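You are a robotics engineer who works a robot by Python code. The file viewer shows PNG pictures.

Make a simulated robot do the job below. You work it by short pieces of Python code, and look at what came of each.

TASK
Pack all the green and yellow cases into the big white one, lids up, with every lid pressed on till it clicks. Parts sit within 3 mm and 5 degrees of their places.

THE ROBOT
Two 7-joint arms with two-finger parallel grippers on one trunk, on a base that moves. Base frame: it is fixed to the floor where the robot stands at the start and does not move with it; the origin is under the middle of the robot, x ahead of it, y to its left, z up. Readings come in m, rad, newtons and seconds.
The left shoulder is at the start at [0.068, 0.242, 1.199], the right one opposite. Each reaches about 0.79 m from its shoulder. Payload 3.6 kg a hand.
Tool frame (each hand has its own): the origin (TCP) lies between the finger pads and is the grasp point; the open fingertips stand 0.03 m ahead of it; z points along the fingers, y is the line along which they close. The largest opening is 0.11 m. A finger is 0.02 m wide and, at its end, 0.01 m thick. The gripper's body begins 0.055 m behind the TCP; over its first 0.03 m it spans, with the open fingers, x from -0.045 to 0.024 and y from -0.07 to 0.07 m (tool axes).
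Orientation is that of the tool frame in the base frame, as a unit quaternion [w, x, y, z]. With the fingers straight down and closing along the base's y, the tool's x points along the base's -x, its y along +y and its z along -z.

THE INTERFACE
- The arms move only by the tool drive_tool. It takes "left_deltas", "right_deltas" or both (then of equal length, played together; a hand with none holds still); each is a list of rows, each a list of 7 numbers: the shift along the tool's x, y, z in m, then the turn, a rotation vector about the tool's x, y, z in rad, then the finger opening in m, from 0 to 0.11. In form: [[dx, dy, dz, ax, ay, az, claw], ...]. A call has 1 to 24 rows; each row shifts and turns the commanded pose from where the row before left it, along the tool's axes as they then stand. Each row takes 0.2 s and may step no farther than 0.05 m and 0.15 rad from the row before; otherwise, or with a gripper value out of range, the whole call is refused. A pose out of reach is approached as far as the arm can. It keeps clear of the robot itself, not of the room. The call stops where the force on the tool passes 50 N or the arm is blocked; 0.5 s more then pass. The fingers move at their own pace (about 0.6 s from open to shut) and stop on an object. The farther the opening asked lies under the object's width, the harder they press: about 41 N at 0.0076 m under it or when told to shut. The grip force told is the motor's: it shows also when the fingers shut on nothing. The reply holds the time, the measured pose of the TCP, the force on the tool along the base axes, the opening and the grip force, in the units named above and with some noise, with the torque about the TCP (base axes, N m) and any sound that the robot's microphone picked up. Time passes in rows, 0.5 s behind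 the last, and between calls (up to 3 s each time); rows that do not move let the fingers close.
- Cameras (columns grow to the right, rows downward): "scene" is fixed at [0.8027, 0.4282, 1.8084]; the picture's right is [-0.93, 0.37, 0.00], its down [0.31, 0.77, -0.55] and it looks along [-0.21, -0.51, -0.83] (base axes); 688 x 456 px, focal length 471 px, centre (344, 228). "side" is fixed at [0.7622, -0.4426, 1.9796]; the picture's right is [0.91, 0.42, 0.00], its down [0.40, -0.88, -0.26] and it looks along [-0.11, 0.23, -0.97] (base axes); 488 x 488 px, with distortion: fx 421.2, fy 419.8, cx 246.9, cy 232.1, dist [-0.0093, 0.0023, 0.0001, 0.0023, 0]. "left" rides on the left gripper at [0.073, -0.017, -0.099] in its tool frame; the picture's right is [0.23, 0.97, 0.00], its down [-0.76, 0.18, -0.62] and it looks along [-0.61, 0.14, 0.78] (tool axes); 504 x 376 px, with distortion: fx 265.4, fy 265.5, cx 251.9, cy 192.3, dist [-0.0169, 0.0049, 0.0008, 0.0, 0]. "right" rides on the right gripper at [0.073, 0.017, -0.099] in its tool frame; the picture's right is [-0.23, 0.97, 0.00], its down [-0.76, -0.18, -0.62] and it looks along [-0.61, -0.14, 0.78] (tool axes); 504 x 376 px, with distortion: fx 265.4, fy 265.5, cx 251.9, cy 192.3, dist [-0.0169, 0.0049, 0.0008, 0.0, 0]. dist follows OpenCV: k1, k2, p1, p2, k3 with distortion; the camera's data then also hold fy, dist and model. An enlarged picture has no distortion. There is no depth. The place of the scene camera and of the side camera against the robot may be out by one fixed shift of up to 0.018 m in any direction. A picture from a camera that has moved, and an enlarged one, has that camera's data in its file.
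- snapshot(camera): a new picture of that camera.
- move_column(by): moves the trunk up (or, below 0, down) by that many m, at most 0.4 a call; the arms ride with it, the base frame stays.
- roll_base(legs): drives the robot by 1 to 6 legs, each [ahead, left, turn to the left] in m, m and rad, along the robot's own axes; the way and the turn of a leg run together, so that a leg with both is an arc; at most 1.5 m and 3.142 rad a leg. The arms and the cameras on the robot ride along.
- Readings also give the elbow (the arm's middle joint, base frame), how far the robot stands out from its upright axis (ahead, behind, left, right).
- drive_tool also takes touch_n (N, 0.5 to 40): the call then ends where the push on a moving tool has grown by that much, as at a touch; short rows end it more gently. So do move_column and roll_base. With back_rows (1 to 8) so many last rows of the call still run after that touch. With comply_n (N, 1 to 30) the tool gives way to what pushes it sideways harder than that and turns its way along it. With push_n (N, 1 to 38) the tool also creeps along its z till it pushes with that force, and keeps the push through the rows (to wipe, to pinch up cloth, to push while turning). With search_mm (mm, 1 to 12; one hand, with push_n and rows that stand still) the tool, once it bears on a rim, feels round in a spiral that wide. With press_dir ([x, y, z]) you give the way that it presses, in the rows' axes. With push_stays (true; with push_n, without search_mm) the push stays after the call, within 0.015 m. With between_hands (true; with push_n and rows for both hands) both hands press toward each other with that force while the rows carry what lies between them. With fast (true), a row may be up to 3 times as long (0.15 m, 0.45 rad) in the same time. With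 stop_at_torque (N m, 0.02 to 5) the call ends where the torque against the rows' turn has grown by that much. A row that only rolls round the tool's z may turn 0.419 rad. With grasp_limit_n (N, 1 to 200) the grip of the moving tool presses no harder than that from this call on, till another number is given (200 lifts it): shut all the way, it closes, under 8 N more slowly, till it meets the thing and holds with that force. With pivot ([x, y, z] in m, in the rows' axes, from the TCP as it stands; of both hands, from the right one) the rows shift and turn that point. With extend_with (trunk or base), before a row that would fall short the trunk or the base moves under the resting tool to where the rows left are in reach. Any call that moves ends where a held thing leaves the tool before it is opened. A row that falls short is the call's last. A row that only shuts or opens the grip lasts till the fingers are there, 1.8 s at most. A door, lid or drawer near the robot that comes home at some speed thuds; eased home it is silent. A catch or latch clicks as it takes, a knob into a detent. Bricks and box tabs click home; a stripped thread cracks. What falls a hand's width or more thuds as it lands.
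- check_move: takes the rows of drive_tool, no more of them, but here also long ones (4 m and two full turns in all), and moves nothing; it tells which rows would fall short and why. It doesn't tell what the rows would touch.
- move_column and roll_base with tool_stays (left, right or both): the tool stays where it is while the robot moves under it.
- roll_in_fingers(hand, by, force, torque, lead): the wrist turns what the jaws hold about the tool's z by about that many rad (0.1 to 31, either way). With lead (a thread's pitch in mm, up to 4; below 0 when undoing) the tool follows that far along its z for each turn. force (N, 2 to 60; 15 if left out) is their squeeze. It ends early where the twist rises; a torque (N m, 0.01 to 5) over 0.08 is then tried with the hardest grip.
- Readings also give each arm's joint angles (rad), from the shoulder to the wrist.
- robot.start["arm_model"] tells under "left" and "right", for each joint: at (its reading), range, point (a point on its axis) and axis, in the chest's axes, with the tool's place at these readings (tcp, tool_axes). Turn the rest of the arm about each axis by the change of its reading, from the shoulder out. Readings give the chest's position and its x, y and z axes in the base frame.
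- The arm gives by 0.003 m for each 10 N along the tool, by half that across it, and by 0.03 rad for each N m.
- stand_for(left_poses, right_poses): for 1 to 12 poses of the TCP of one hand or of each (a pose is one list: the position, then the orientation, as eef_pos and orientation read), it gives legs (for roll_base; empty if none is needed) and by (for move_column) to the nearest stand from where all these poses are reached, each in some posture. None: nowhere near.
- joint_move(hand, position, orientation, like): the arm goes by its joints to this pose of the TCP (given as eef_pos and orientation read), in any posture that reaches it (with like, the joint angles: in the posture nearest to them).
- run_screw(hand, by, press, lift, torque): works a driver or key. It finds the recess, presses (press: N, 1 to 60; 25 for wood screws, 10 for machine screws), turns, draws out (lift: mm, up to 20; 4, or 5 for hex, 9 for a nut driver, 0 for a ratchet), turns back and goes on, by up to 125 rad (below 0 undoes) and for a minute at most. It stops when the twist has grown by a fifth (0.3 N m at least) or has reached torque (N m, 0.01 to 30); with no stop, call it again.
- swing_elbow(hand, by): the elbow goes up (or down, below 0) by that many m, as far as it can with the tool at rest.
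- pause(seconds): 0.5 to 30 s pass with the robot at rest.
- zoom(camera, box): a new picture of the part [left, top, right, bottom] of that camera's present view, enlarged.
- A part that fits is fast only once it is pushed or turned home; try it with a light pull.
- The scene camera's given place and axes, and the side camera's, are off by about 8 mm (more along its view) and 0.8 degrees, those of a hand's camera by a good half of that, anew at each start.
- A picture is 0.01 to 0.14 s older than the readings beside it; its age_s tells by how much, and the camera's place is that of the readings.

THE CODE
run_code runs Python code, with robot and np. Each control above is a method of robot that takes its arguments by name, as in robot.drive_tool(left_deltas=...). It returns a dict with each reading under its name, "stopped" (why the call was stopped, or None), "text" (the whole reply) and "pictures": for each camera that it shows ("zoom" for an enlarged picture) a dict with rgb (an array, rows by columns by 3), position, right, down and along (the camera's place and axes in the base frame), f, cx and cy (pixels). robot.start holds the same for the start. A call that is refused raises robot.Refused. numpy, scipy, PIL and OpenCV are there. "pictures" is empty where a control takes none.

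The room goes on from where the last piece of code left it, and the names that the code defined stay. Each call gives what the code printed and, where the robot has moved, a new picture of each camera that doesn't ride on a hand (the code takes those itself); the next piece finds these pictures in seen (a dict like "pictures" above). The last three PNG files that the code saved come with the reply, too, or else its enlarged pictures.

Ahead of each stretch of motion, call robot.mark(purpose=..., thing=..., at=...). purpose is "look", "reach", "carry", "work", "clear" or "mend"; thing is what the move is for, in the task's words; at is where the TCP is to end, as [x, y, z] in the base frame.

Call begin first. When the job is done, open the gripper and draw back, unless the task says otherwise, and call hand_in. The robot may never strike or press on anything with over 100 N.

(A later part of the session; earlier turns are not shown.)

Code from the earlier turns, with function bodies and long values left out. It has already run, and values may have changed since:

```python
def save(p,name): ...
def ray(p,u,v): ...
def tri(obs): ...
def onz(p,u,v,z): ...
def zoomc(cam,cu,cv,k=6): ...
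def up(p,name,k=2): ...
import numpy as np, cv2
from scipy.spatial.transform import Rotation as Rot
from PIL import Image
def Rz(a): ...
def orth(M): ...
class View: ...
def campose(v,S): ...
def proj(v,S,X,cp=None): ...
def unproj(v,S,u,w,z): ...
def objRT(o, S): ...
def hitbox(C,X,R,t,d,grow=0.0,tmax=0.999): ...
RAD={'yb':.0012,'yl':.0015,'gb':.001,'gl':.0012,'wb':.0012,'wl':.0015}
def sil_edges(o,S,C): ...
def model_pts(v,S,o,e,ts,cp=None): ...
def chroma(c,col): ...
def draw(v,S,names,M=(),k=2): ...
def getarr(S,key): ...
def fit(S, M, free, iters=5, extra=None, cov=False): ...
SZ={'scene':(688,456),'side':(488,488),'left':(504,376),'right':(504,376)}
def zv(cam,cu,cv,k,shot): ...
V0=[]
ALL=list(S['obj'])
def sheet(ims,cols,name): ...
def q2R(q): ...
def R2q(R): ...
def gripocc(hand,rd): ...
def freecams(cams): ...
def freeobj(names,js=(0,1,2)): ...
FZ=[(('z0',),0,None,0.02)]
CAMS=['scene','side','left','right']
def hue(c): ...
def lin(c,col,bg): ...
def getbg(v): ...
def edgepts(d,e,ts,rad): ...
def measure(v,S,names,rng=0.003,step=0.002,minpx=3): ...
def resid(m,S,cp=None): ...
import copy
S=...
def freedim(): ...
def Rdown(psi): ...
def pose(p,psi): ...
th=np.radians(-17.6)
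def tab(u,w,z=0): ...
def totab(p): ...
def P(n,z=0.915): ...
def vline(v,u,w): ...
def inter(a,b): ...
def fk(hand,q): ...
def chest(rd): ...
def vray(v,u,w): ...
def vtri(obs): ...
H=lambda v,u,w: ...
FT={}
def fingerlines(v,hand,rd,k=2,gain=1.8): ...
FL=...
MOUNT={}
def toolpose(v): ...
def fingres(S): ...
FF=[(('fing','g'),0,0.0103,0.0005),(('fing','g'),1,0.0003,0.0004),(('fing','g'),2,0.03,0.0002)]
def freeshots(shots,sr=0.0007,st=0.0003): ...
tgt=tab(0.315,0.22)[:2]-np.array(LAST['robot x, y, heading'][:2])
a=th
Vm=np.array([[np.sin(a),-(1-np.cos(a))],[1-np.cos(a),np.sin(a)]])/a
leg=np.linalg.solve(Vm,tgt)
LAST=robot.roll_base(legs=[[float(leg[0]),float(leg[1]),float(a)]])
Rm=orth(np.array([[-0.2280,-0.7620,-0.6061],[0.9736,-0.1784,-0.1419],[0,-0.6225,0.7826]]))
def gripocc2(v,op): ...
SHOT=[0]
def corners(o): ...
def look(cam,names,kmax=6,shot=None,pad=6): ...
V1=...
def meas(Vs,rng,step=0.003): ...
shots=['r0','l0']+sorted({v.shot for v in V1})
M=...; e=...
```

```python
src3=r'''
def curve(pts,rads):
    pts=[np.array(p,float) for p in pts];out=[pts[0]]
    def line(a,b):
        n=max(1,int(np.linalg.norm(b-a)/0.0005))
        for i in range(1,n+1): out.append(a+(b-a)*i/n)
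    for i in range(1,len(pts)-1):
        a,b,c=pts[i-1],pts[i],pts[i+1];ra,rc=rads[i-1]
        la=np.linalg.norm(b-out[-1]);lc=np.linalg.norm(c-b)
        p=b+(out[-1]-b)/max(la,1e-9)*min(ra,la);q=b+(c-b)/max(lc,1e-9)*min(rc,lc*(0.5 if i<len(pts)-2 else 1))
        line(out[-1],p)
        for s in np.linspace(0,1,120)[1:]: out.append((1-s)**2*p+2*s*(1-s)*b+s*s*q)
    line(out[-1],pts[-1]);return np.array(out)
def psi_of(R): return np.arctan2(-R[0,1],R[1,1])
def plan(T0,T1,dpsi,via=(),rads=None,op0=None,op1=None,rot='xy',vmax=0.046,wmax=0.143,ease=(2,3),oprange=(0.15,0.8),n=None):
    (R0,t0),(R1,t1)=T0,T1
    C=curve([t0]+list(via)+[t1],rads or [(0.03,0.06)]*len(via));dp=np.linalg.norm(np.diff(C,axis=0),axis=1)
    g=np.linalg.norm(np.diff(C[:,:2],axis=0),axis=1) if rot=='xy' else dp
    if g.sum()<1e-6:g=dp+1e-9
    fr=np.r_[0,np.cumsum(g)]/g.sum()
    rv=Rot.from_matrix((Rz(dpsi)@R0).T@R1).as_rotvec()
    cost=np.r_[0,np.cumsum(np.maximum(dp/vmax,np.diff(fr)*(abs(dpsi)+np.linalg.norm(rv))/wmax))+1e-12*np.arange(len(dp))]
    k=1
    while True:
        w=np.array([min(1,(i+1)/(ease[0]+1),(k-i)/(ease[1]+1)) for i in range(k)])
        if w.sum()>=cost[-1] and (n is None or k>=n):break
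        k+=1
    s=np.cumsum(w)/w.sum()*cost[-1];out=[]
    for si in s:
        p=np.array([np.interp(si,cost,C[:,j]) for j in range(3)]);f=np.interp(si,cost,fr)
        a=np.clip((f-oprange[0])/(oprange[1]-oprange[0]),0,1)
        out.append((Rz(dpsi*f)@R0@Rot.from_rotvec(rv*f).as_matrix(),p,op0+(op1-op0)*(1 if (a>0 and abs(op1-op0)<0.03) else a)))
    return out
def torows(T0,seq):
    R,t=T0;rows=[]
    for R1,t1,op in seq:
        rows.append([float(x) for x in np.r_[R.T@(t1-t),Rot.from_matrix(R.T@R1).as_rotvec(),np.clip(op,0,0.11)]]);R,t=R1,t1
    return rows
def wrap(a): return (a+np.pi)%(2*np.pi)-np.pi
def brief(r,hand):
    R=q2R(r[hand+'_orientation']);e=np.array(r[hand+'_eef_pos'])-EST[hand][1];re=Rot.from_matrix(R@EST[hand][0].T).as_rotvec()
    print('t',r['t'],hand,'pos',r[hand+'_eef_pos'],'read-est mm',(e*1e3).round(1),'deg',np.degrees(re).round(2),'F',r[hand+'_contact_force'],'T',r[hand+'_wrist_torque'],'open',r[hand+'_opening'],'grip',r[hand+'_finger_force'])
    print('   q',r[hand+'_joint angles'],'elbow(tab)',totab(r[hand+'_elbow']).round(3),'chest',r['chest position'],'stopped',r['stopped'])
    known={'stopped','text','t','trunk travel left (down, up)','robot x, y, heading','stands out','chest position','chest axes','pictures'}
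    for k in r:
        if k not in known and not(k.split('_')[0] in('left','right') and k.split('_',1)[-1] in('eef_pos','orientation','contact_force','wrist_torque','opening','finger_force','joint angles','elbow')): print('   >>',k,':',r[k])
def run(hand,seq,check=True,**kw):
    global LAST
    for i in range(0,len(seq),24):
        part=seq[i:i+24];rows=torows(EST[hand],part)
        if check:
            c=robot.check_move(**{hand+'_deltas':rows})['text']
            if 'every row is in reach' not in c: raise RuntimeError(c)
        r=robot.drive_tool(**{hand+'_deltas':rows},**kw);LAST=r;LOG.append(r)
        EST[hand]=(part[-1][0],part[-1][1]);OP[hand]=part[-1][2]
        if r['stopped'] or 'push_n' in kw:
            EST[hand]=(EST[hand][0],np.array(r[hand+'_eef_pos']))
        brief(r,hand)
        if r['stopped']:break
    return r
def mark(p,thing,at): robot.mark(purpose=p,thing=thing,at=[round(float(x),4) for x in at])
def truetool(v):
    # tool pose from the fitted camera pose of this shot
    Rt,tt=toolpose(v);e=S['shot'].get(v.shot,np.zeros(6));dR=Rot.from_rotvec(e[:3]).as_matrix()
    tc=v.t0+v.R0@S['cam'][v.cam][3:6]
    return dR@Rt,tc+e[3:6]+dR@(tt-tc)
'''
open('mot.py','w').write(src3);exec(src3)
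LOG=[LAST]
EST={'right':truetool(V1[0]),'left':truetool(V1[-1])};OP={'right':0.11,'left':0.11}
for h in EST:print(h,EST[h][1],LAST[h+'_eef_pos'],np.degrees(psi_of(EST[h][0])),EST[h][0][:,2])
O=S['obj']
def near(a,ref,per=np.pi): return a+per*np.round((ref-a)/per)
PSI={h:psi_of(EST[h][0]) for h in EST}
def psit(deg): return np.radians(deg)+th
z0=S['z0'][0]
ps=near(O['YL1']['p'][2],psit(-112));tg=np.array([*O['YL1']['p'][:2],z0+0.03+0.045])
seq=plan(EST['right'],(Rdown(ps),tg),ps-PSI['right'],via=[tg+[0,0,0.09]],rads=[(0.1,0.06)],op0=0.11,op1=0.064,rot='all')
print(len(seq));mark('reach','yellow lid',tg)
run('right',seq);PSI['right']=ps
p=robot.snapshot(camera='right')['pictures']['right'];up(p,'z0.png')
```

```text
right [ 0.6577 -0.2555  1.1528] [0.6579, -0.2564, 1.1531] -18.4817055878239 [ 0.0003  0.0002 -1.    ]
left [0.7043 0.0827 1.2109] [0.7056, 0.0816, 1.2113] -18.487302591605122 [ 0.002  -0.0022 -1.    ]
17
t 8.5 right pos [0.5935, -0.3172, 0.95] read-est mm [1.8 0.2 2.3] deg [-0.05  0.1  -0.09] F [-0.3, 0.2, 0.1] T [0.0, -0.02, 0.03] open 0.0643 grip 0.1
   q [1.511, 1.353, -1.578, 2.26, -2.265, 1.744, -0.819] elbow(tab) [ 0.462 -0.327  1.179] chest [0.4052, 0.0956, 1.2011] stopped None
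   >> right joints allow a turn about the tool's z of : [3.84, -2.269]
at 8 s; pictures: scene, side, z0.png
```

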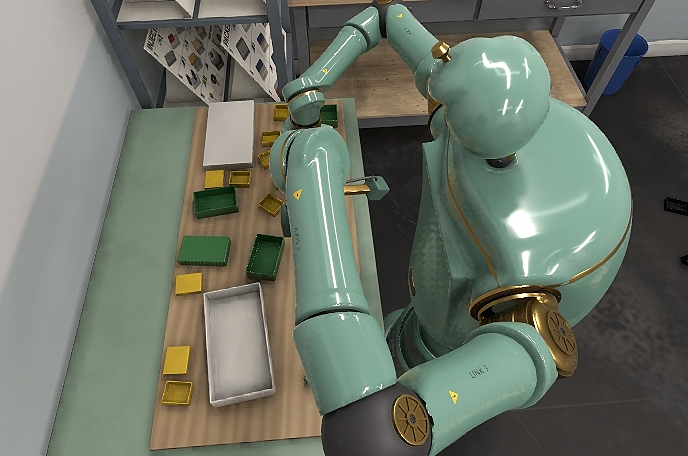

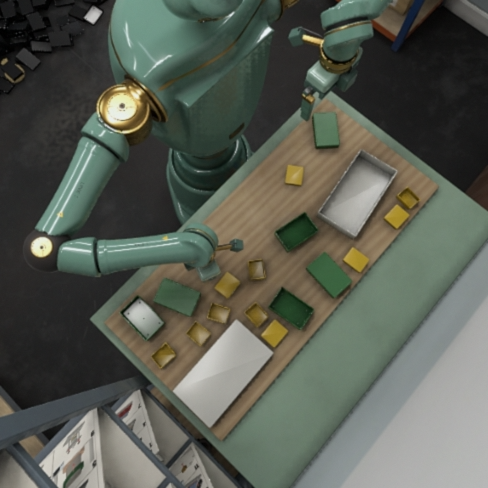

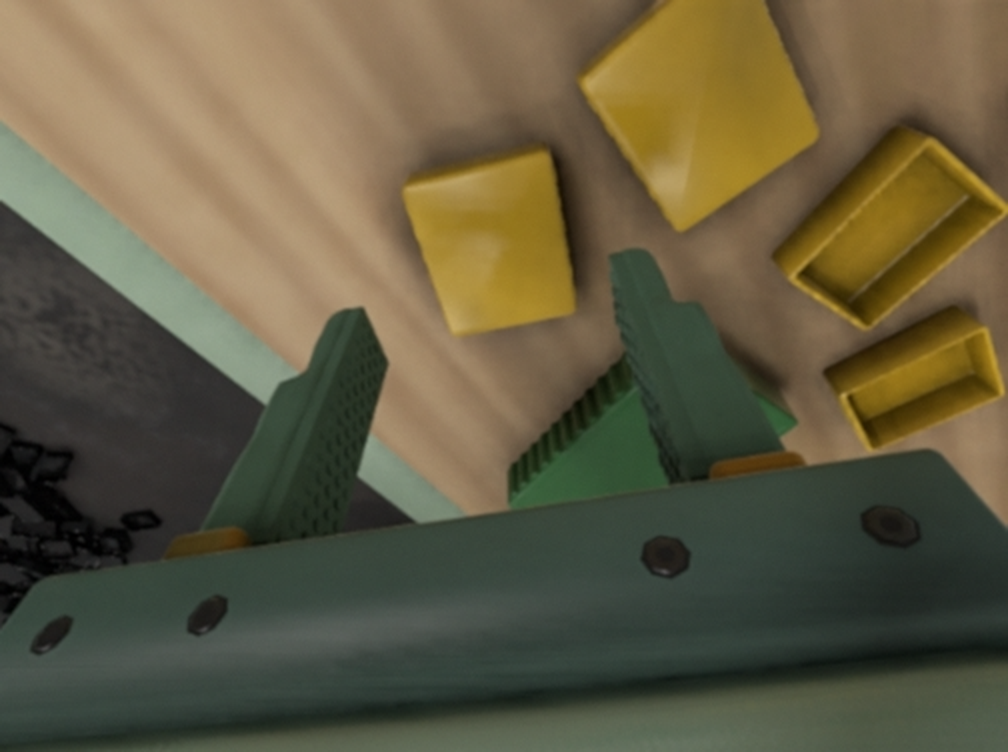

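```python
V2=look('right',['YL1','YL2','YB3','YB2','GL1'])
shots=shots+[V2[0].shot]
for rng,rob in[(0.004,0.002),(0.0015,0),(0.001,0)]:
    M=meas(V0+V1,0.0015)+meas(V2,rng,0.002)
    for m in M:m['rob']=rob if m['v'] in V2 else 0
    e=fit(S,M,freecams(CAMS)+FZ+freeobj(ALL)+freedim()+FF+freeshots(shots,0.001,0.001),3,extra=fingres)
print(e,S['cam'],S['z0'],S['dim'],S['fing'],S['shot'],sep='\n');print(fingres(S).round(1))
for m in M:
    if m['v'] in V2: print(m['nm'],m['e'],len(m['ts']),(resid(m,S).mean()*1e3).round(2),(resid(m,S).std()*1e3).round(2))
R,t=truetool(V2[0]);print(t,toolpose(V2[0])[1],EST['right'][1],np.degrees(psi_of(R)),R[:,2],O['YL1']['p'],np.degrees(O['YL1']['p'][2]))
sheet([draw(v,S,v.names,M,k=1) for v in V2],3,'z0.png')
Image.open('z0.png').save('z1.png')
```

```text
0.00010597241471559285
{'scene': array([-0.0034, -0.0016,  0.0051,  0.0002,  0.0006,  0.0001,  0.    ]), 'side': array([ 0.0058,  0.0041, -0.0008, -0.0014,  0.0142, -0.0108,  0.    ]), 'left': array([ 0.0032, -0.0035,  0.001 , -0.0025, -0.0014,  0.0096,  0.    ]), 'right': array([-0.0004,  0.0024, -0.0006,  0.003 , -0.0023,  0.0036,  0.    ])}
[0.8721]
{'yb': array([0.0505, 0.0406, 0.0176]), 'yl': array([0.0556, 0.0455, 0.0129, 0.0003]), 'gb': array([0.1009, 0.0638, 0.0284]), 'gl': array([0.1066, 0.066 , 0.0212, 0.0017]), 'wb': array([0.2274, 0.1188, 0.0383]), 'wl': array([ 0.2339,  0.1257,  0.0223, -0.    ])}
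{'g': array([0.01  , 0.0006, 0.0299])}
{'r0': array([ 0.0001,  0.0017,  0.0003, -0.0004,  0.0004,  0.0005]), 'l0': array([-0.0001,  0.0005, -0.0001,  0.0005, -0.0008, -0.001 ]), 'l2': array([-0.0006, -0.0005,  0.0005,  0.0008, -0.0005,  0.0014]), 'r1': array([-0.001 , -0.0003, -0.0002,  0.0003,  0.0009, -0.0002]), 'r3': array([-0.0015,  0.    , -0.0002, -0.0012,  0.    , -0.0008])}
[ 0.5 -0.2 -0.  -0.2 -0.1  0.2 -0.1  0.2 -0.2  0.  -0.2 -0.1 -0.3 -0.6  1.1 -0.4 -0.5 -0.5  0.1 -0.2  0.  -0.1  0.5  0.6]
YL1 (0, 1, -1, 2, 1) 6 0.24 0.26
YL1 (0, 1, 1, 2, 1) 27 0.2 0.1
YL1 (1, 0, -1, 2, 1) 22 -0.02 0.05
YL1 (1, 0, 1, 2, -1) 19 0.19 0.04
YL1 (2, 0, 1, 1, -1) 2 0.4 0.01
YL1 (2, 0, 1, 1, 1) 6 -0.41 0.01
YL2 (0, 1, -1, 2, 1) 19 0.14 0.22
YL2 (0, 1, 1, 2, 1) 27 0.44 0.18
YL2 (1, 0, -1, 2, 1) 22 0.13 0.02
YL2 (1, 0, 1, 2, -1) 11 0.05 0.02
YB3 (0, 1, -1, 2, 1) 25 -0.12 0.03
YB3 (0, 1, 1, 2, -1) 25 -0.09 0.02
YB3 (1, 0, -1, 2, 1) 20 0.11 0.03
YB3 (1, 0, 1, 2, 1) 16 0.34 0.17
YB3 (2, 0, -1, 1, 1) 8 -0.2 0.07
YB3 (2, 0, 1, 1, 1) 2 -0.05 0.28
YB2 (0, 1, -1, 2, -1) 25 -0.17 0.04
YB2 (0, 1, 1, 2, 1) 11 -0.14 0.02
YB2 (1, 0, -1, 2, 1) 18 0.01 0.04
YB2 (1, 0, 1, 2, -1) 16 0.08 0.14
YB2 (2, 0, -1, 1, -1) 6 -0.45 0.06
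GL1 (0, 1, 1, 2, -1) 10 -0.19 0.14
GL1 (2, 0, -1, 1, 1) 5 -0.09 0.1
[ 0.592  -0.317   0.9494] [ 0.5932 -0.3169  0.9501] [ 0.5917 -0.3174  0.9477] -129.91115002592795 [-0.0024 -0.0028 -1.    ] [ 0.5926 -0.3175  0.8777  0.      0.      0.    ] 50.28868555561177
at 8 s; pictures: z0.png, z1.png
```

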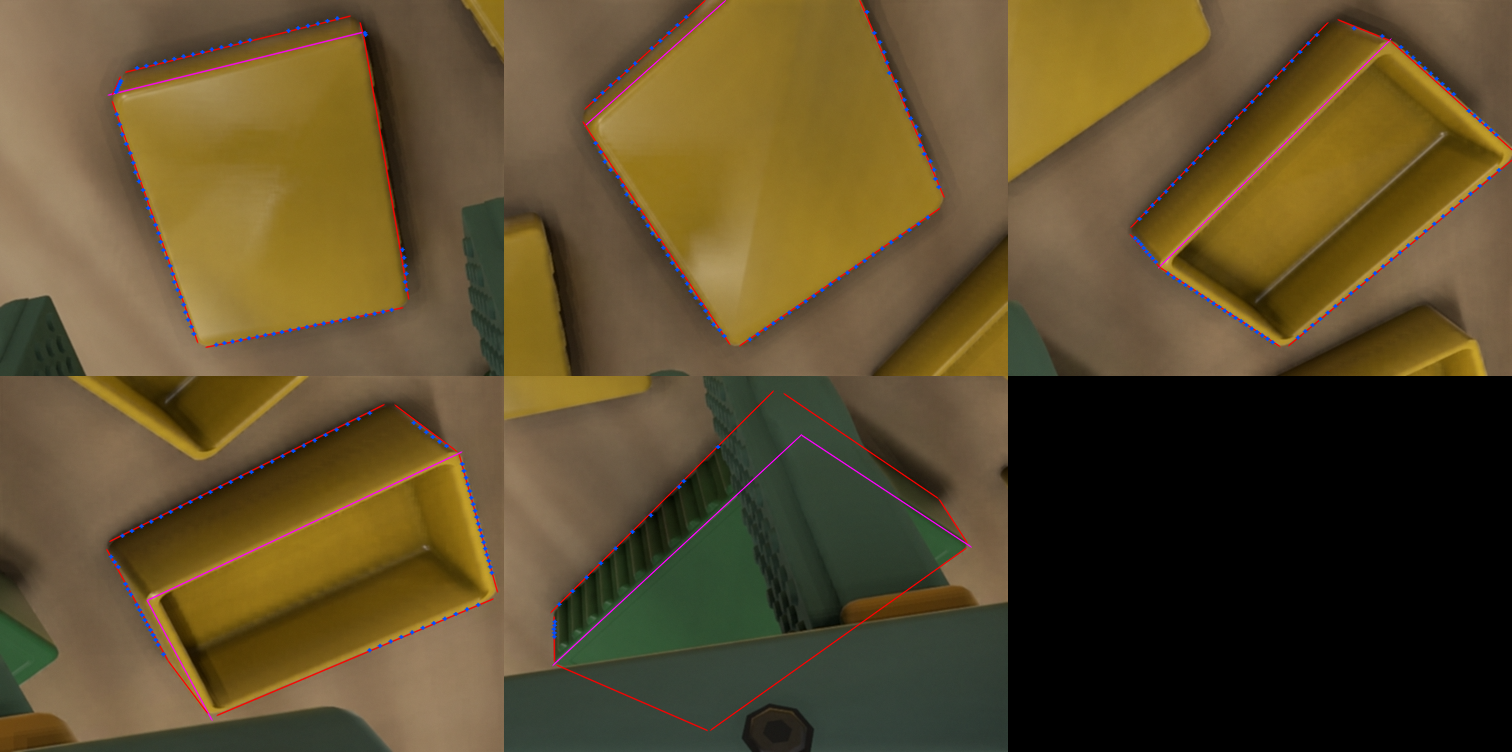

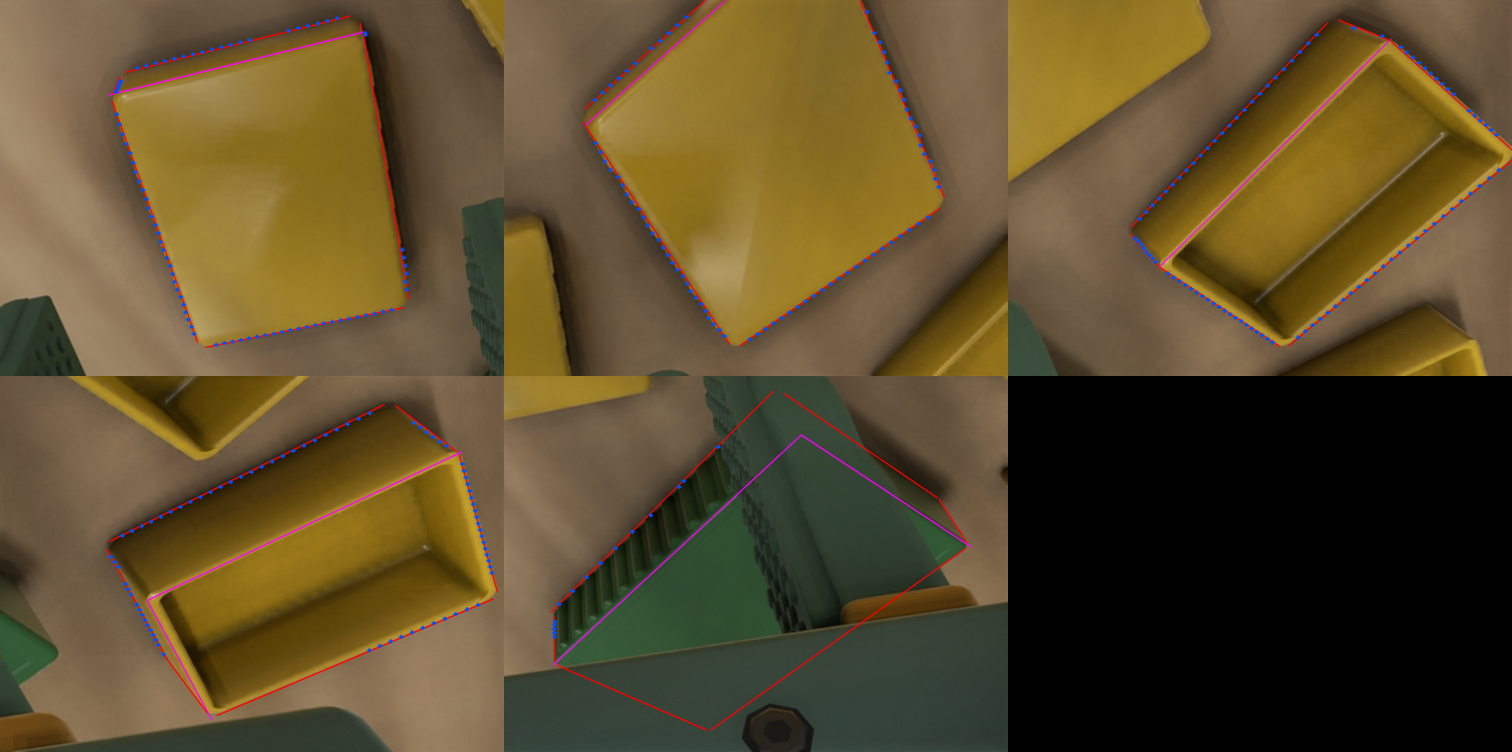

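```python
src4=r'''
def model_pts(v,S,o,e,ts,cp=None):
    R,t=objRT(o,S);d=S['dim'][o['t']];rad=d[4]
    cp=cp if cp is not None else campose(v,S)
    X=edgepts(d,e,ts,rad)@R.T+t
    ax,a,sa,b,sb=e;dirv=R[:,ax];p=X[0]-cp[1]
    n=np.array([p[1]*dirv[2]-p[2]*dirv[1],p[2]*dirv[0]-p[0]*dirv[2],p[0]*dirv[1]-p[1]*dirv[0]]);n/=np.sqrt(n@n)
    outw=R[:,a]*sa+R[:,b]*sb
    if n@outw<0:n=-n
    X=X+n*rad
    uv,z=proj(v,S,X,cp);nc=n@cp[0];n2=nc[:2]/np.sqrt(nc[0]**2+nc[1]**2)
    return X,uv+n2*S['cam'][v.cam][7]*1000,z,n2
def resid(m,S,cp=None):
    X,uv,z,n2=model_pts(m['v'],S,S['obj'][m['nm']],m['e'],m['ts'],cp)
    return ((m['obs']-uv)@n2)*m['z']/m['v'].f
def meas(Vs,rng,step=0.003):
    M=[m for v in Vs for m in measure(v,S,getattr(v,'names',None) or ALL,rng,step)]
    for m in M: m['sg']=max(0.00009,0.5*m['z']/m['v'].f)
    return M
def freedim():
    F=[]
    for t in S['dim']:
        F+=[(('dim',t),j,None,0.01) for j in range(3)]+[(('dim',t),4,RAD[t],0.0003)]
        if t[1]=='l' and t in RAD:F.append((('dim',t),3,0.0015 if t=='gl' else 0.0003,0.0005))
    return F
def freecams(cams):
    F=[]
    for c in cams:
        sr,st=(0.008,0.012) if c in('scene','side') else (0.0045,0.004)
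        F+=[(('cam',c),j,0,sr) for j in range(3)]+[(('cam',c),j,0,st) for j in range(3,6)]+[(('cam',c),6,0,0.001),(('cam',c),7,0,0.0004)]
    return F
'''
open('vis3.py','w').write(src4);exec(src4)
for t in S['dim']:
    d=S['dim'][t];S['dim'][t]=np.r_[d[:3],d[3] if len(d)>3 else 0,RAD[t]]
for c in CAMS:S['cam'][c]=np.r_[S['cam'][c][:7],0]
def calib(Vs,shots,names=None,n=2):
    for it in range(n):
        M=meas(Vs,0.0012)
        e=fit(S,M,freecams(CAMS)+FZ+freeobj(names or ALL)+freedim()+FF+freeshots(shots,0.0012,0.0009),3,extra=fingres)
    print(e,S['cam'],S['z0'],S['dim'],S['fing'],S['shot'],sep='\n');return M
M=calib(V0+V1+V2,shots)
print([(m['nm'],round(resid(m,S).mean()*1e3,2)) for m in M if m['v'] in V2])
z0=S['z0'][0]
EST['right']=truetool(V2[0]);print(EST['right'])
DEPTH=0.0055
def grip(hand,nm,ps,w,thing,squeeze=0.0065):
    o=O[nm];tg=np.array([*o['p'][:2],z0+S['dim'][o['t']][2]-DEPTH+0.03]);R1=Rdown(ps)
    seq=plan(EST[hand],(R1,tg),0,op0=OP[hand],op1=OP[hand],rot='all',vmax=0.02,ease=(1,2))
    seq+=[(R1,tg,OP[hand]),(R1,tg,w+0.002),(R1,tg,w-0.002),(R1,tg,w-squeeze)]
    mark('reach',thing,tg);r=run(hand,seq);PSI[hand]=ps;return r
grip('right','YL1',near(O['YL1']['p'][2],PSI['right']),0.0458,'yellow lid')
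V3=look('right',['YL1','YL2','YB3','YB2'])
sheet([draw(v,S,v.names,k=2) for v in V3[:2]],2,'z0.png')
```

```text
8.236959847956118e-05
{'scene': array([-0.0034, -0.0018,  0.0049,  0.0002,  0.0006,  0.0006,  0.0003, -0.0001]), 'side': array([ 0.0044,  0.0036, -0.0008, -0.0009,  0.0127, -0.0105, -0.    ,  0.0001]), 'left': array([ 0.0037, -0.0039,  0.0012, -0.0024, -0.0014,  0.0099,  0.0006, -0.0002]), 'right': array([-0.0009,  0.0023, -0.0007,  0.003 , -0.0024,  0.0042, -0.0005, -0.0002])}
[0.871]
{'yb': array([0.0511, 0.0411, 0.019 , 0.    , 0.0028]), 'yl': array([0.0558, 0.0458, 0.0144, 0.0002, 0.0027]), 'gb': array([0.1013, 0.0642, 0.0297, 0.    , 0.0022]), 'gl': array([0.1068, 0.0666, 0.0225, 0.0014, 0.0022]), 'wb': array([0.2277, 0.1189, 0.0393, 0.    , 0.002 ]), 'wl': array([ 0.234 ,  0.1257,  0.0235, -0.0001,  0.002 ])}
{'g': array([0.01  , 0.0005, 0.03  ])}
{'r0': array([-0.0002,  0.0021,  0.0003, -0.0002,  0.0003,  0.0002]), 'l0': array([-0.0004,  0.0007, -0.0004,  0.0002, -0.0006, -0.0004]), 'l2': array([-0.0007, -0.0007,  0.0009,  0.0006, -0.0006,  0.0014]), 'r1': array([-0.001 ,  0.    , -0.    ,  0.0003,  0.0009, -0.0003]), 'r3': array([-0.0023,  0.0001, -0.0003, -0.0009,  0.0001, -0.0008])}
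[('YL1', np.float64(0.2)), ('YL1', np.float64(0.1)), ('YL1', np.float64(-0.02)), ('YL1', np.float64(0.17)), ('YL1', np.float64(-0.12)), ('YL2', np.float64(0.14)), ('YL2', np.float64(0.22)), ('YL2', np.float64(0.12)), ('YL2', np.float64(0.04)), ('YB3', np.float64(-0.08)), ('YB3', np.float64(-0.06)), ('YB3', np.float64(0.06)), ('YB3', np.float64(0.1)), ('YB3', np.float64(-0.1)), ('YB3', np.float64(0.01)), ('YB2', np.float64(-0.3)), ('YB2', np.float64(-0.07)), ('YB2', np.float64(0.02)), ('YB2', np.float64(-0.06)), ('YB2', np.float64(-0.34)), ('GL1', np.float64(-0.25)), ('GL1', np.float64(-0.04))]
(array([[ 0.6417,  0.767 , -0.0024],
       [ 0.767 , -0.6417, -0.0036],
       [-0.0043,  0.0005, -1.    ]]), array([ 0.5923, -0.317 ,  0.9494]))
t 11.0 right pos [0.5907, -0.3177, 0.9085] read-est mm [-2.  -0.  -1.3] deg [ 0.36  0.04 -0.05] F [-0.4, 0.6, -0.3] T [0.0, -0.01, 0.02] open 0.0449 grip 25.1
   q [1.412, 1.333, -1.611, 2.215, -2.3, 1.614, -0.771] elbow(tab) [ 0.464 -0.323  1.169] chest [0.4053, 0.0956, 1.2011] stopped None
   >> left_mean force : [-0.19, 0.09, 0.01]
   >> right_mean force : [0.07, 0.26, -0.1]
   >> right joints allow a turn about the tool's z of : [3.84, -2.269]
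at 11 s; pictures: scene, side
```

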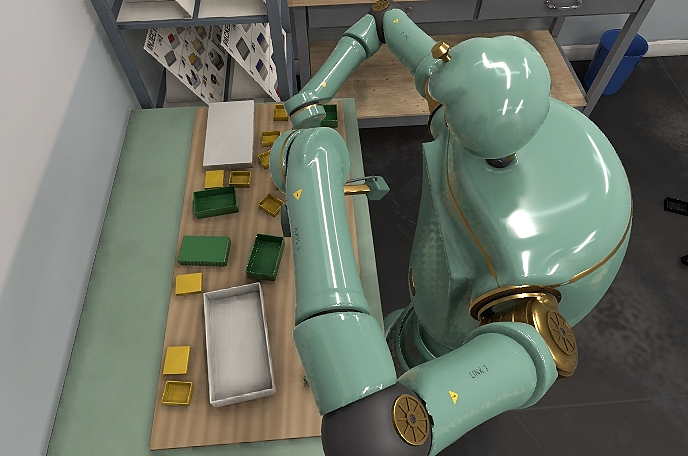

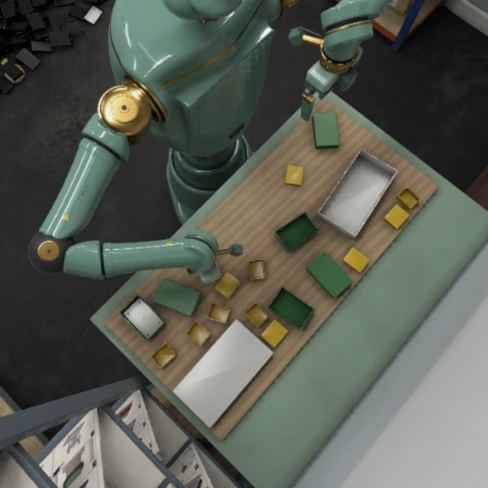

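```python
def report(M,Vs=None):
    print(' '.join('%s%s:%.2f/%d'%(m['nm'],''.join('xyz'[m['e'][i]]+'-+'[m['e'][i+1]>0] for i in(1,3)),resid(m,S).mean()*1e3,len(m['ts'])) for m in M if Vs is None or m['v'] in Vs))
def local(Vs,free=(),sr=0.0015,st=0.001,rngs=(0.004,0.0015,0.001),extra=None):
    F=freeshots(sorted({v.shot for v in Vs if v.shot!='f'}),sr,st)+list(free)
    for rng in rngs:
        M=meas(Vs,rng,0.002)
        for m in M:m['rob']=rng/3 if rng>0.0012 else 0
        e,sd=fit(S,M,F,4,extra=extra,cov=True)
    return M,e,sd
def fo(nm,sg):
    p=O[nm]['p'];return [(('obj',nm),j,p[j],s) for j,s in enumerate(sg) if s]
p0=O['YL1']['p'].copy()
M,e,sd=local(V3,fo('YL1',[.002,.002,.03]));report(M);print(e,sd,S['shot'][V3[0].shot],O['YL1']['p']-p0)
R,t=truetool(V3[0]);print(t,toolpose(V3[0])[1],EST['right'][1],np.degrees(psi_of(R)),R[:,2],toolpose(V3[0])[0][:,2])
a=zv('right',190,185,6,V3[0].shot);b=zv('right',275,160,6,V3[0].shot)
Image.fromarray(draw(V3[0],S,['YL1'],M,k=2)).save('z0.png')
sheet([cv2.resize(np.clip(x.rgb*1.4,0,255).astype(np.uint8),None,fx=2,fy=2,interpolation=cv2.INTER_CUBIC) for x in(a,b)],2,'z1.png')
Image.open('z1.png').save('z2.png')
```

```text
YL1y+z+:0.04/13 YL1x-z+:0.02/22 YL1x+z-:0.19/15 YL1x+y+:-0.15/7 YL2y-z+:0.03/21 YL2y+z+:0.18/27 YL2x-z+:0.07/22 YL2x+z-:0.05/13 YL2x+y+:-0.19/7 YB3y-z+:-0.29/5 YB3y+z-:-0.04/25 YB3x-z+:-0.01/20 YB3x-y+:-0.21/9 YB2y-z-:-0.17/9
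7.313474823429326e-05 [0.001  0.0012 0.0007 0.0002 0.0001 0.0002 0.0001 0.0001 0.0029] [-0.0013 -0.0007 -0.0003 -0.0003 -0.0006 -0.0003] [-0.0005 -0.0002 -0.002   0.      0.      0.    ]
[ 0.5922 -0.3185  0.9088] [ 0.5924 -0.3178  0.909 ] [ 0.5927 -0.3177  0.9098] -129.79932810380487 [-0.0013  0.0071 -1.    ] [-0.002   0.0085 -1.    ]
at 11 s; pictures: z0.png
```

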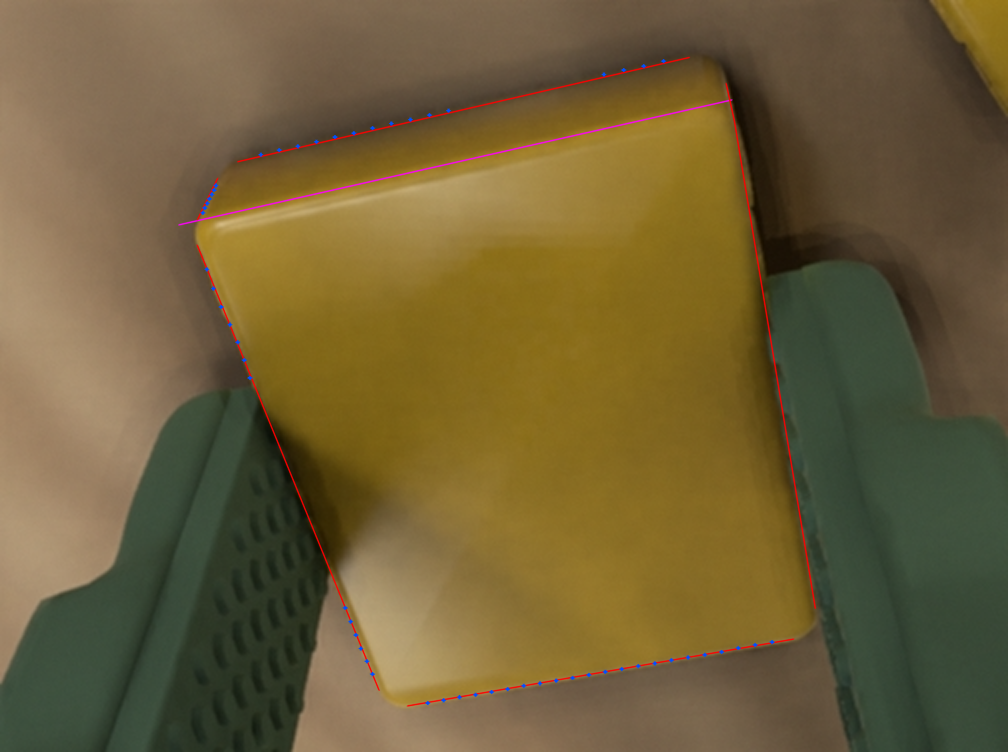

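```python
HELD={}
def setgrasp(hand,nm,T):
    R,t=objRT(O[nm],S);HELD[hand]=[nm,T[0].T@R,T[0].T@(t-T[1])]
    print('grasp',nm,(HELD[hand][2]*1e3).round(2),'yaw/tilt deg',np.degrees([wrap(2*np.arctan2(HELD[hand][1][1,0],HELD[hand][1][0,0]))/2,*HELD[hand][1][:2,2]]).round(2))
def setpose(nm,R,t):
    yaw=np.arctan2(R[1,0],R[0,0]);rv=Rot.from_matrix(Rz(-yaw)@R).as_rotvec()
    O[nm]['p'][:]=[t[0],t[1],yaw+rv[2],t[2]-S['z0'][0],rv[0],rv[1]]
def place_held(hand,T):
    nm,Rg,tg=HELD[hand];setpose(nm,T[0]@Rg,T[1]+T[0]@tg)
def tool_for(hand,xy,yaw,zb,ps):
    # tool pose that puts the held thing level at xy, with its bottom at zb
    nm,Rg,tg=HELD[hand];best=None
    for k in(0,1):
        R=Rz(yaw+k*np.pi)@Rg.T;d=abs(wrap(psi_of(R)-ps))
        if best is None or d<best[0]:best=(d,R)
    R=best[1];return (R,np.array([xy[0],xy[1],zb])-R@tg),ps+wrap(psi_of(R)-ps)
def arch(hand,T1,ps,ztop,op1=None,rise=0.02,fall=0.02,**kw):
    t0=EST[hand][1];t1=T1[1]
    via=[[t0[0],t0[1],ztop],[t1[0],t1[1],ztop]];L=np.linalg.norm(t1[:2]-t0[:2])
    rads=[(max(ztop-t0[2]-rise,0.001),min(0.07,L/2)),(min(0.07,L/2),max(ztop-t1[2]-fall,0.001))]
    return plan(EST[hand],T1,ps-PSI[hand],via=via,rads=rads,op0=OP[hand],op1=OP[hand] if op1 is None else op1,**kw)
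EST['right']=truetool(V3[0]);setgrasp('right','YL1',EST['right'])
T1,ps=tool_for('right',O['YB1']['p'][:2],O['YB1']['p'][2],z0+S['dim']['yb'][2]+0.007,psit(-95))
seq=arch('right',T1,ps,EST['right'][1][2]+0.065,rise=0.025,fall=0.012);print(len(seq))
mark('carry','yellow lid',T1[1]);run('right',seq);PSI['right']=ps
place_held('right',EST['right'])
p=robot.snapshot(camera='right')['pictures']['right'];up(p,'z0.png')
```

```text
grasp YL1 [ 0.27 -0.18 37.81] yaw/tilt deg [ 0.06  0.26 -0.32]
10
t 13.5 right pos [0.5941, -0.5668, 0.9365] read-est mm [2.7 0.6 1.7] deg [-0.24  0.03  0.29] F [0.5, -0.4, 0.0] T [0.01, 0.0, 0.02] open 0.0449 grip 24.8
   q [1.574, 1.372, -1.644, 1.386, -2.049, 1.637, -1.974] elbow(tab) [ 0.454 -0.328  1.186] chest [0.4054, 0.0955, 1.2009] stopped None
   >> right joints allow a turn about the tool's z of : [5.061, -1.047]
at 13 s; pictures: scene, side, z0.png
```

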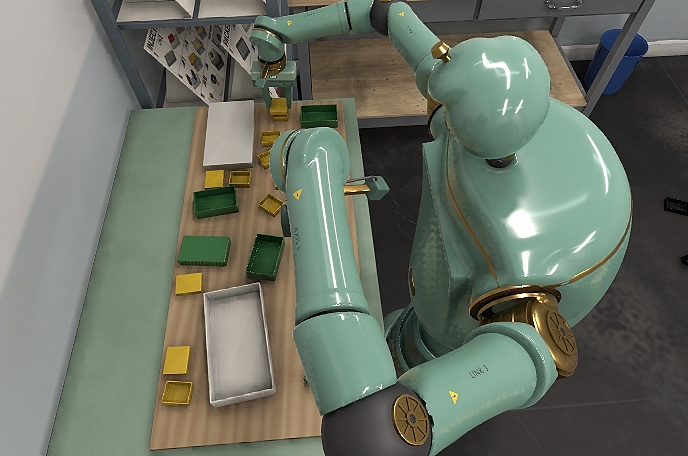

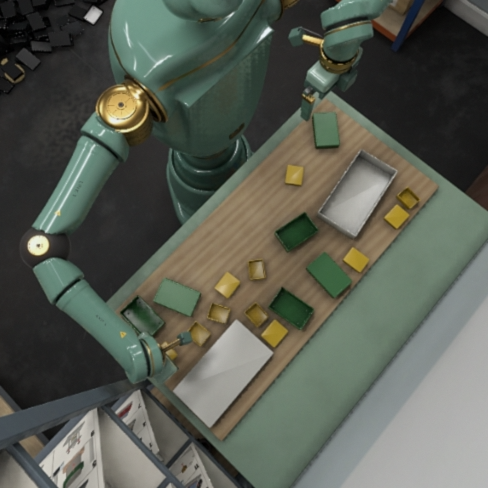

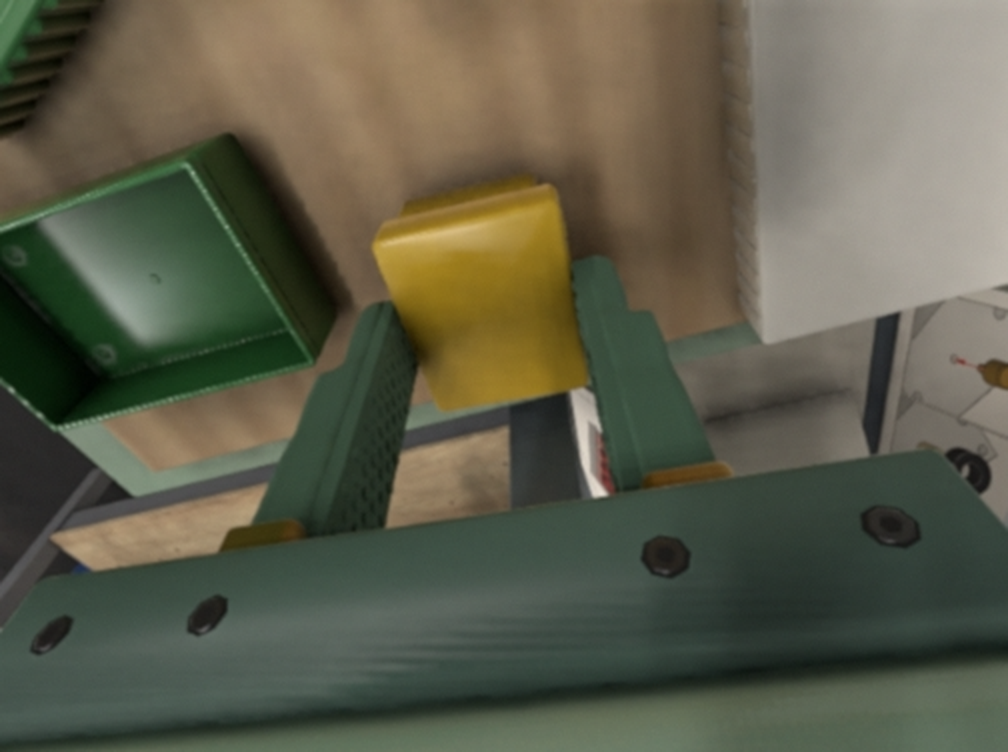

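```python
def armocc(hand,T,op):
    R,t=T;o=[(R,t+R@np.array([-0.0,0,-0.125]),[0.06,0.15,0.072]),(R,t+R@np.array([-0.03,0,-0.11]),[0.04,0.05,0.056]),(R,t+R@np.array([0.055,0.017*(1 if hand=='right' else -1),-0.135]),[0.085,0.05,0.05]),(R,t+R@np.array([0,0,-0.24]),[0.1,0.1,0.13])]
    for s in(-1,1):
        o.append((R,t+R@np.array([0,s*(op/2+0.006),-0.055]),[0.023,0.014,0.0865]))
        o.append((R,t+R@np.array([0,s*(op/2+0.010),-0.055]),[0.027,0.022,0.062]))
    Rc,tc=chest(LAST);_,_,pts,_=fk(hand,LAST[hand+'_joint angles']);pts=pts@Rc.T+tc
    for a,b,w in((pts[3],pts[5],0.10),(pts[1],pts[3],0.13)):
        z=(b-a)/np.linalg.norm(b-a);x=np.cross(z,[0,0,1.]);x/=np.linalg.norm(x);o.append((np.c_[x,np.cross(z,x),z],a-z*0.04,[w,w,np.linalg.norm(b-a)+0.08]))
    return o
def flook(names,cams=('scene','side')):
    Vs=[];occ=armocc('left',EST['left'],LAST['left_opening'])+armocc('right',EST['right'],LAST['right_opening'])
    for c in cams:
        for v in look(c,names): v.occ=occ;Vs.append(v)
    return Vs
def inview(hand,maxd=0.25):
    v=View(robot.snapshot(camera=hand)['pictures'][hand],hand,'x');out=[]
    for n,o in O.items():
        if o.get('off') or o.get('hid'):continue
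        c=corners(o);uv,z=proj(v,S,c)
        if (z>0.03).all() and np.linalg.norm(c[:,:2]-EST[hand][1][:2],axis=1).min()<maxd and ((uv[:,0]>0)&(uv[:,0]<504)&(uv[:,1]>0)&(uv[:,1]<255)).sum()>=2: out.append(n)
    return out
def align(hand,target,tsg=(.0002,.0002,.002),fixed=True,show=True,gs=0.0001,names=None):
    nm=HELD[hand][0];place_held(hand,EST[hand])
    names=names or inview(hand);Vh=look(hand,names);v0=Vh[0]
    Vs=Vh+(flook([nm,target]) if fixed else [])
    Gn=copy.deepcopy(HELD[hand]);Te=EST[hand]
    def tie(S):
        R,t=truetool(v0);Ro,to=objRT(O[nm],S);c=np.array([0,0,S['dim'][O[nm]['t']][2]])
        return np.r_[(to+Ro@c-(t+R@(Gn[2]+Gn[1]@c)))/gs,Rot.from_matrix(Ro.T@R@Gn[1]).as_rotvec()/(gs*15)]
    # first the camera from what stands still, then all together
    keep=[v for v in Vh if v.names[0]!=nm]
    local(keep,rngs=(0.004,0.002));place_held(hand,truetool(v0))
    F=fo(target,tsg)+[(('obj',nm),j,None,0.01 if j in(0,1,3) else 0.1) for j in range(6)]
    for n in names:
        if n not in(nm,target): F+=fo(n,(.00015,.00015,.0015))
    M,e,sd=local(Vs,F,rngs=(0.0015,0.001),extra=tie)
    for c in('left','right','scene','side'):
        if any(m['v'].cam==c for m in M): print(c,end=' ');report([m for m in M if m['v'].cam==c])
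    T=truetool(v0);print('fit',round(e*1e3,3),'sd',(sd[:6]*1e3).round(2),'shot',(S['shot'][v0.shot]*1e3).round(2),'tie',tie(S).round(1))
    print('true-est mm',((T[1]-Te[1])*1e3).round(2),'deg',np.degrees(Rot.from_matrix(T[0]@Te[0].T).as_rotvec()).round(2))
    EST[hand]=T;setgrasp(hand,nm,T)
    Rt,tt=objRT(O[target],S);Ro,to=objRT(O[nm],S)
    print('held in target frame mm',(Rt.T@(to-tt)*1e3).round(2),'yaw',np.degrees(wrap(4*(O[nm]['p'][2]-O[target]['p'][2]))/4).round(2),'tilt',np.degrees(O[nm]['p'][4:]).round(2))
    if show:
        ims=[draw(v,S,[nm,target],M,k=2) for v in Vs if v.names[0]==target]
        Image.fromarray(ims[0]).save('z0.png')
        for i,im in enumerate(ims[1:3]):Image.fromarray(im).save('z%d.png'%(i+1))
    return Vs,M
Vs,M=align('right','YB1')
```

```text
right GB1y-z-:-0.28/30 GB1y+z+:-0.01/29 GB1x-z-:0.01/32 GB1x-y+:-0.15/7 YB1x+z-:0.05/20 YB1x+y+:-0.05/2 YL1y-z+:0.38/3 YL1y+z+:0.01/12 YL1x-z+:-0.01/22 YL1x+y-:-0.22/7 YL1x+y+:-0.08/7
scene YL1x-z+:-0.04/21
fit 0.058 sd [1.41 1.35 1.21 0.29 0.29 0.25] shot [-0.08  0.47 -0.06 -0.66 -0.58  0.21] tie [ 0.  -0.3 -0.3 -0.1  0.2 -0.4]
true-est mm [2.97 1.34 1.79] deg [-0.32 -0.12  0.31]
grasp YL1 [ 0.25 -0.17 37.84] yaw/tilt deg [ 0.02  0.25 -0.32]
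held in target frame mm [ 2.09 -2.22 27.81] yaw 0.36 tilt [-0.23  0.23]
at 13 s; pictures: z0.png, z1.png, z2.png
```

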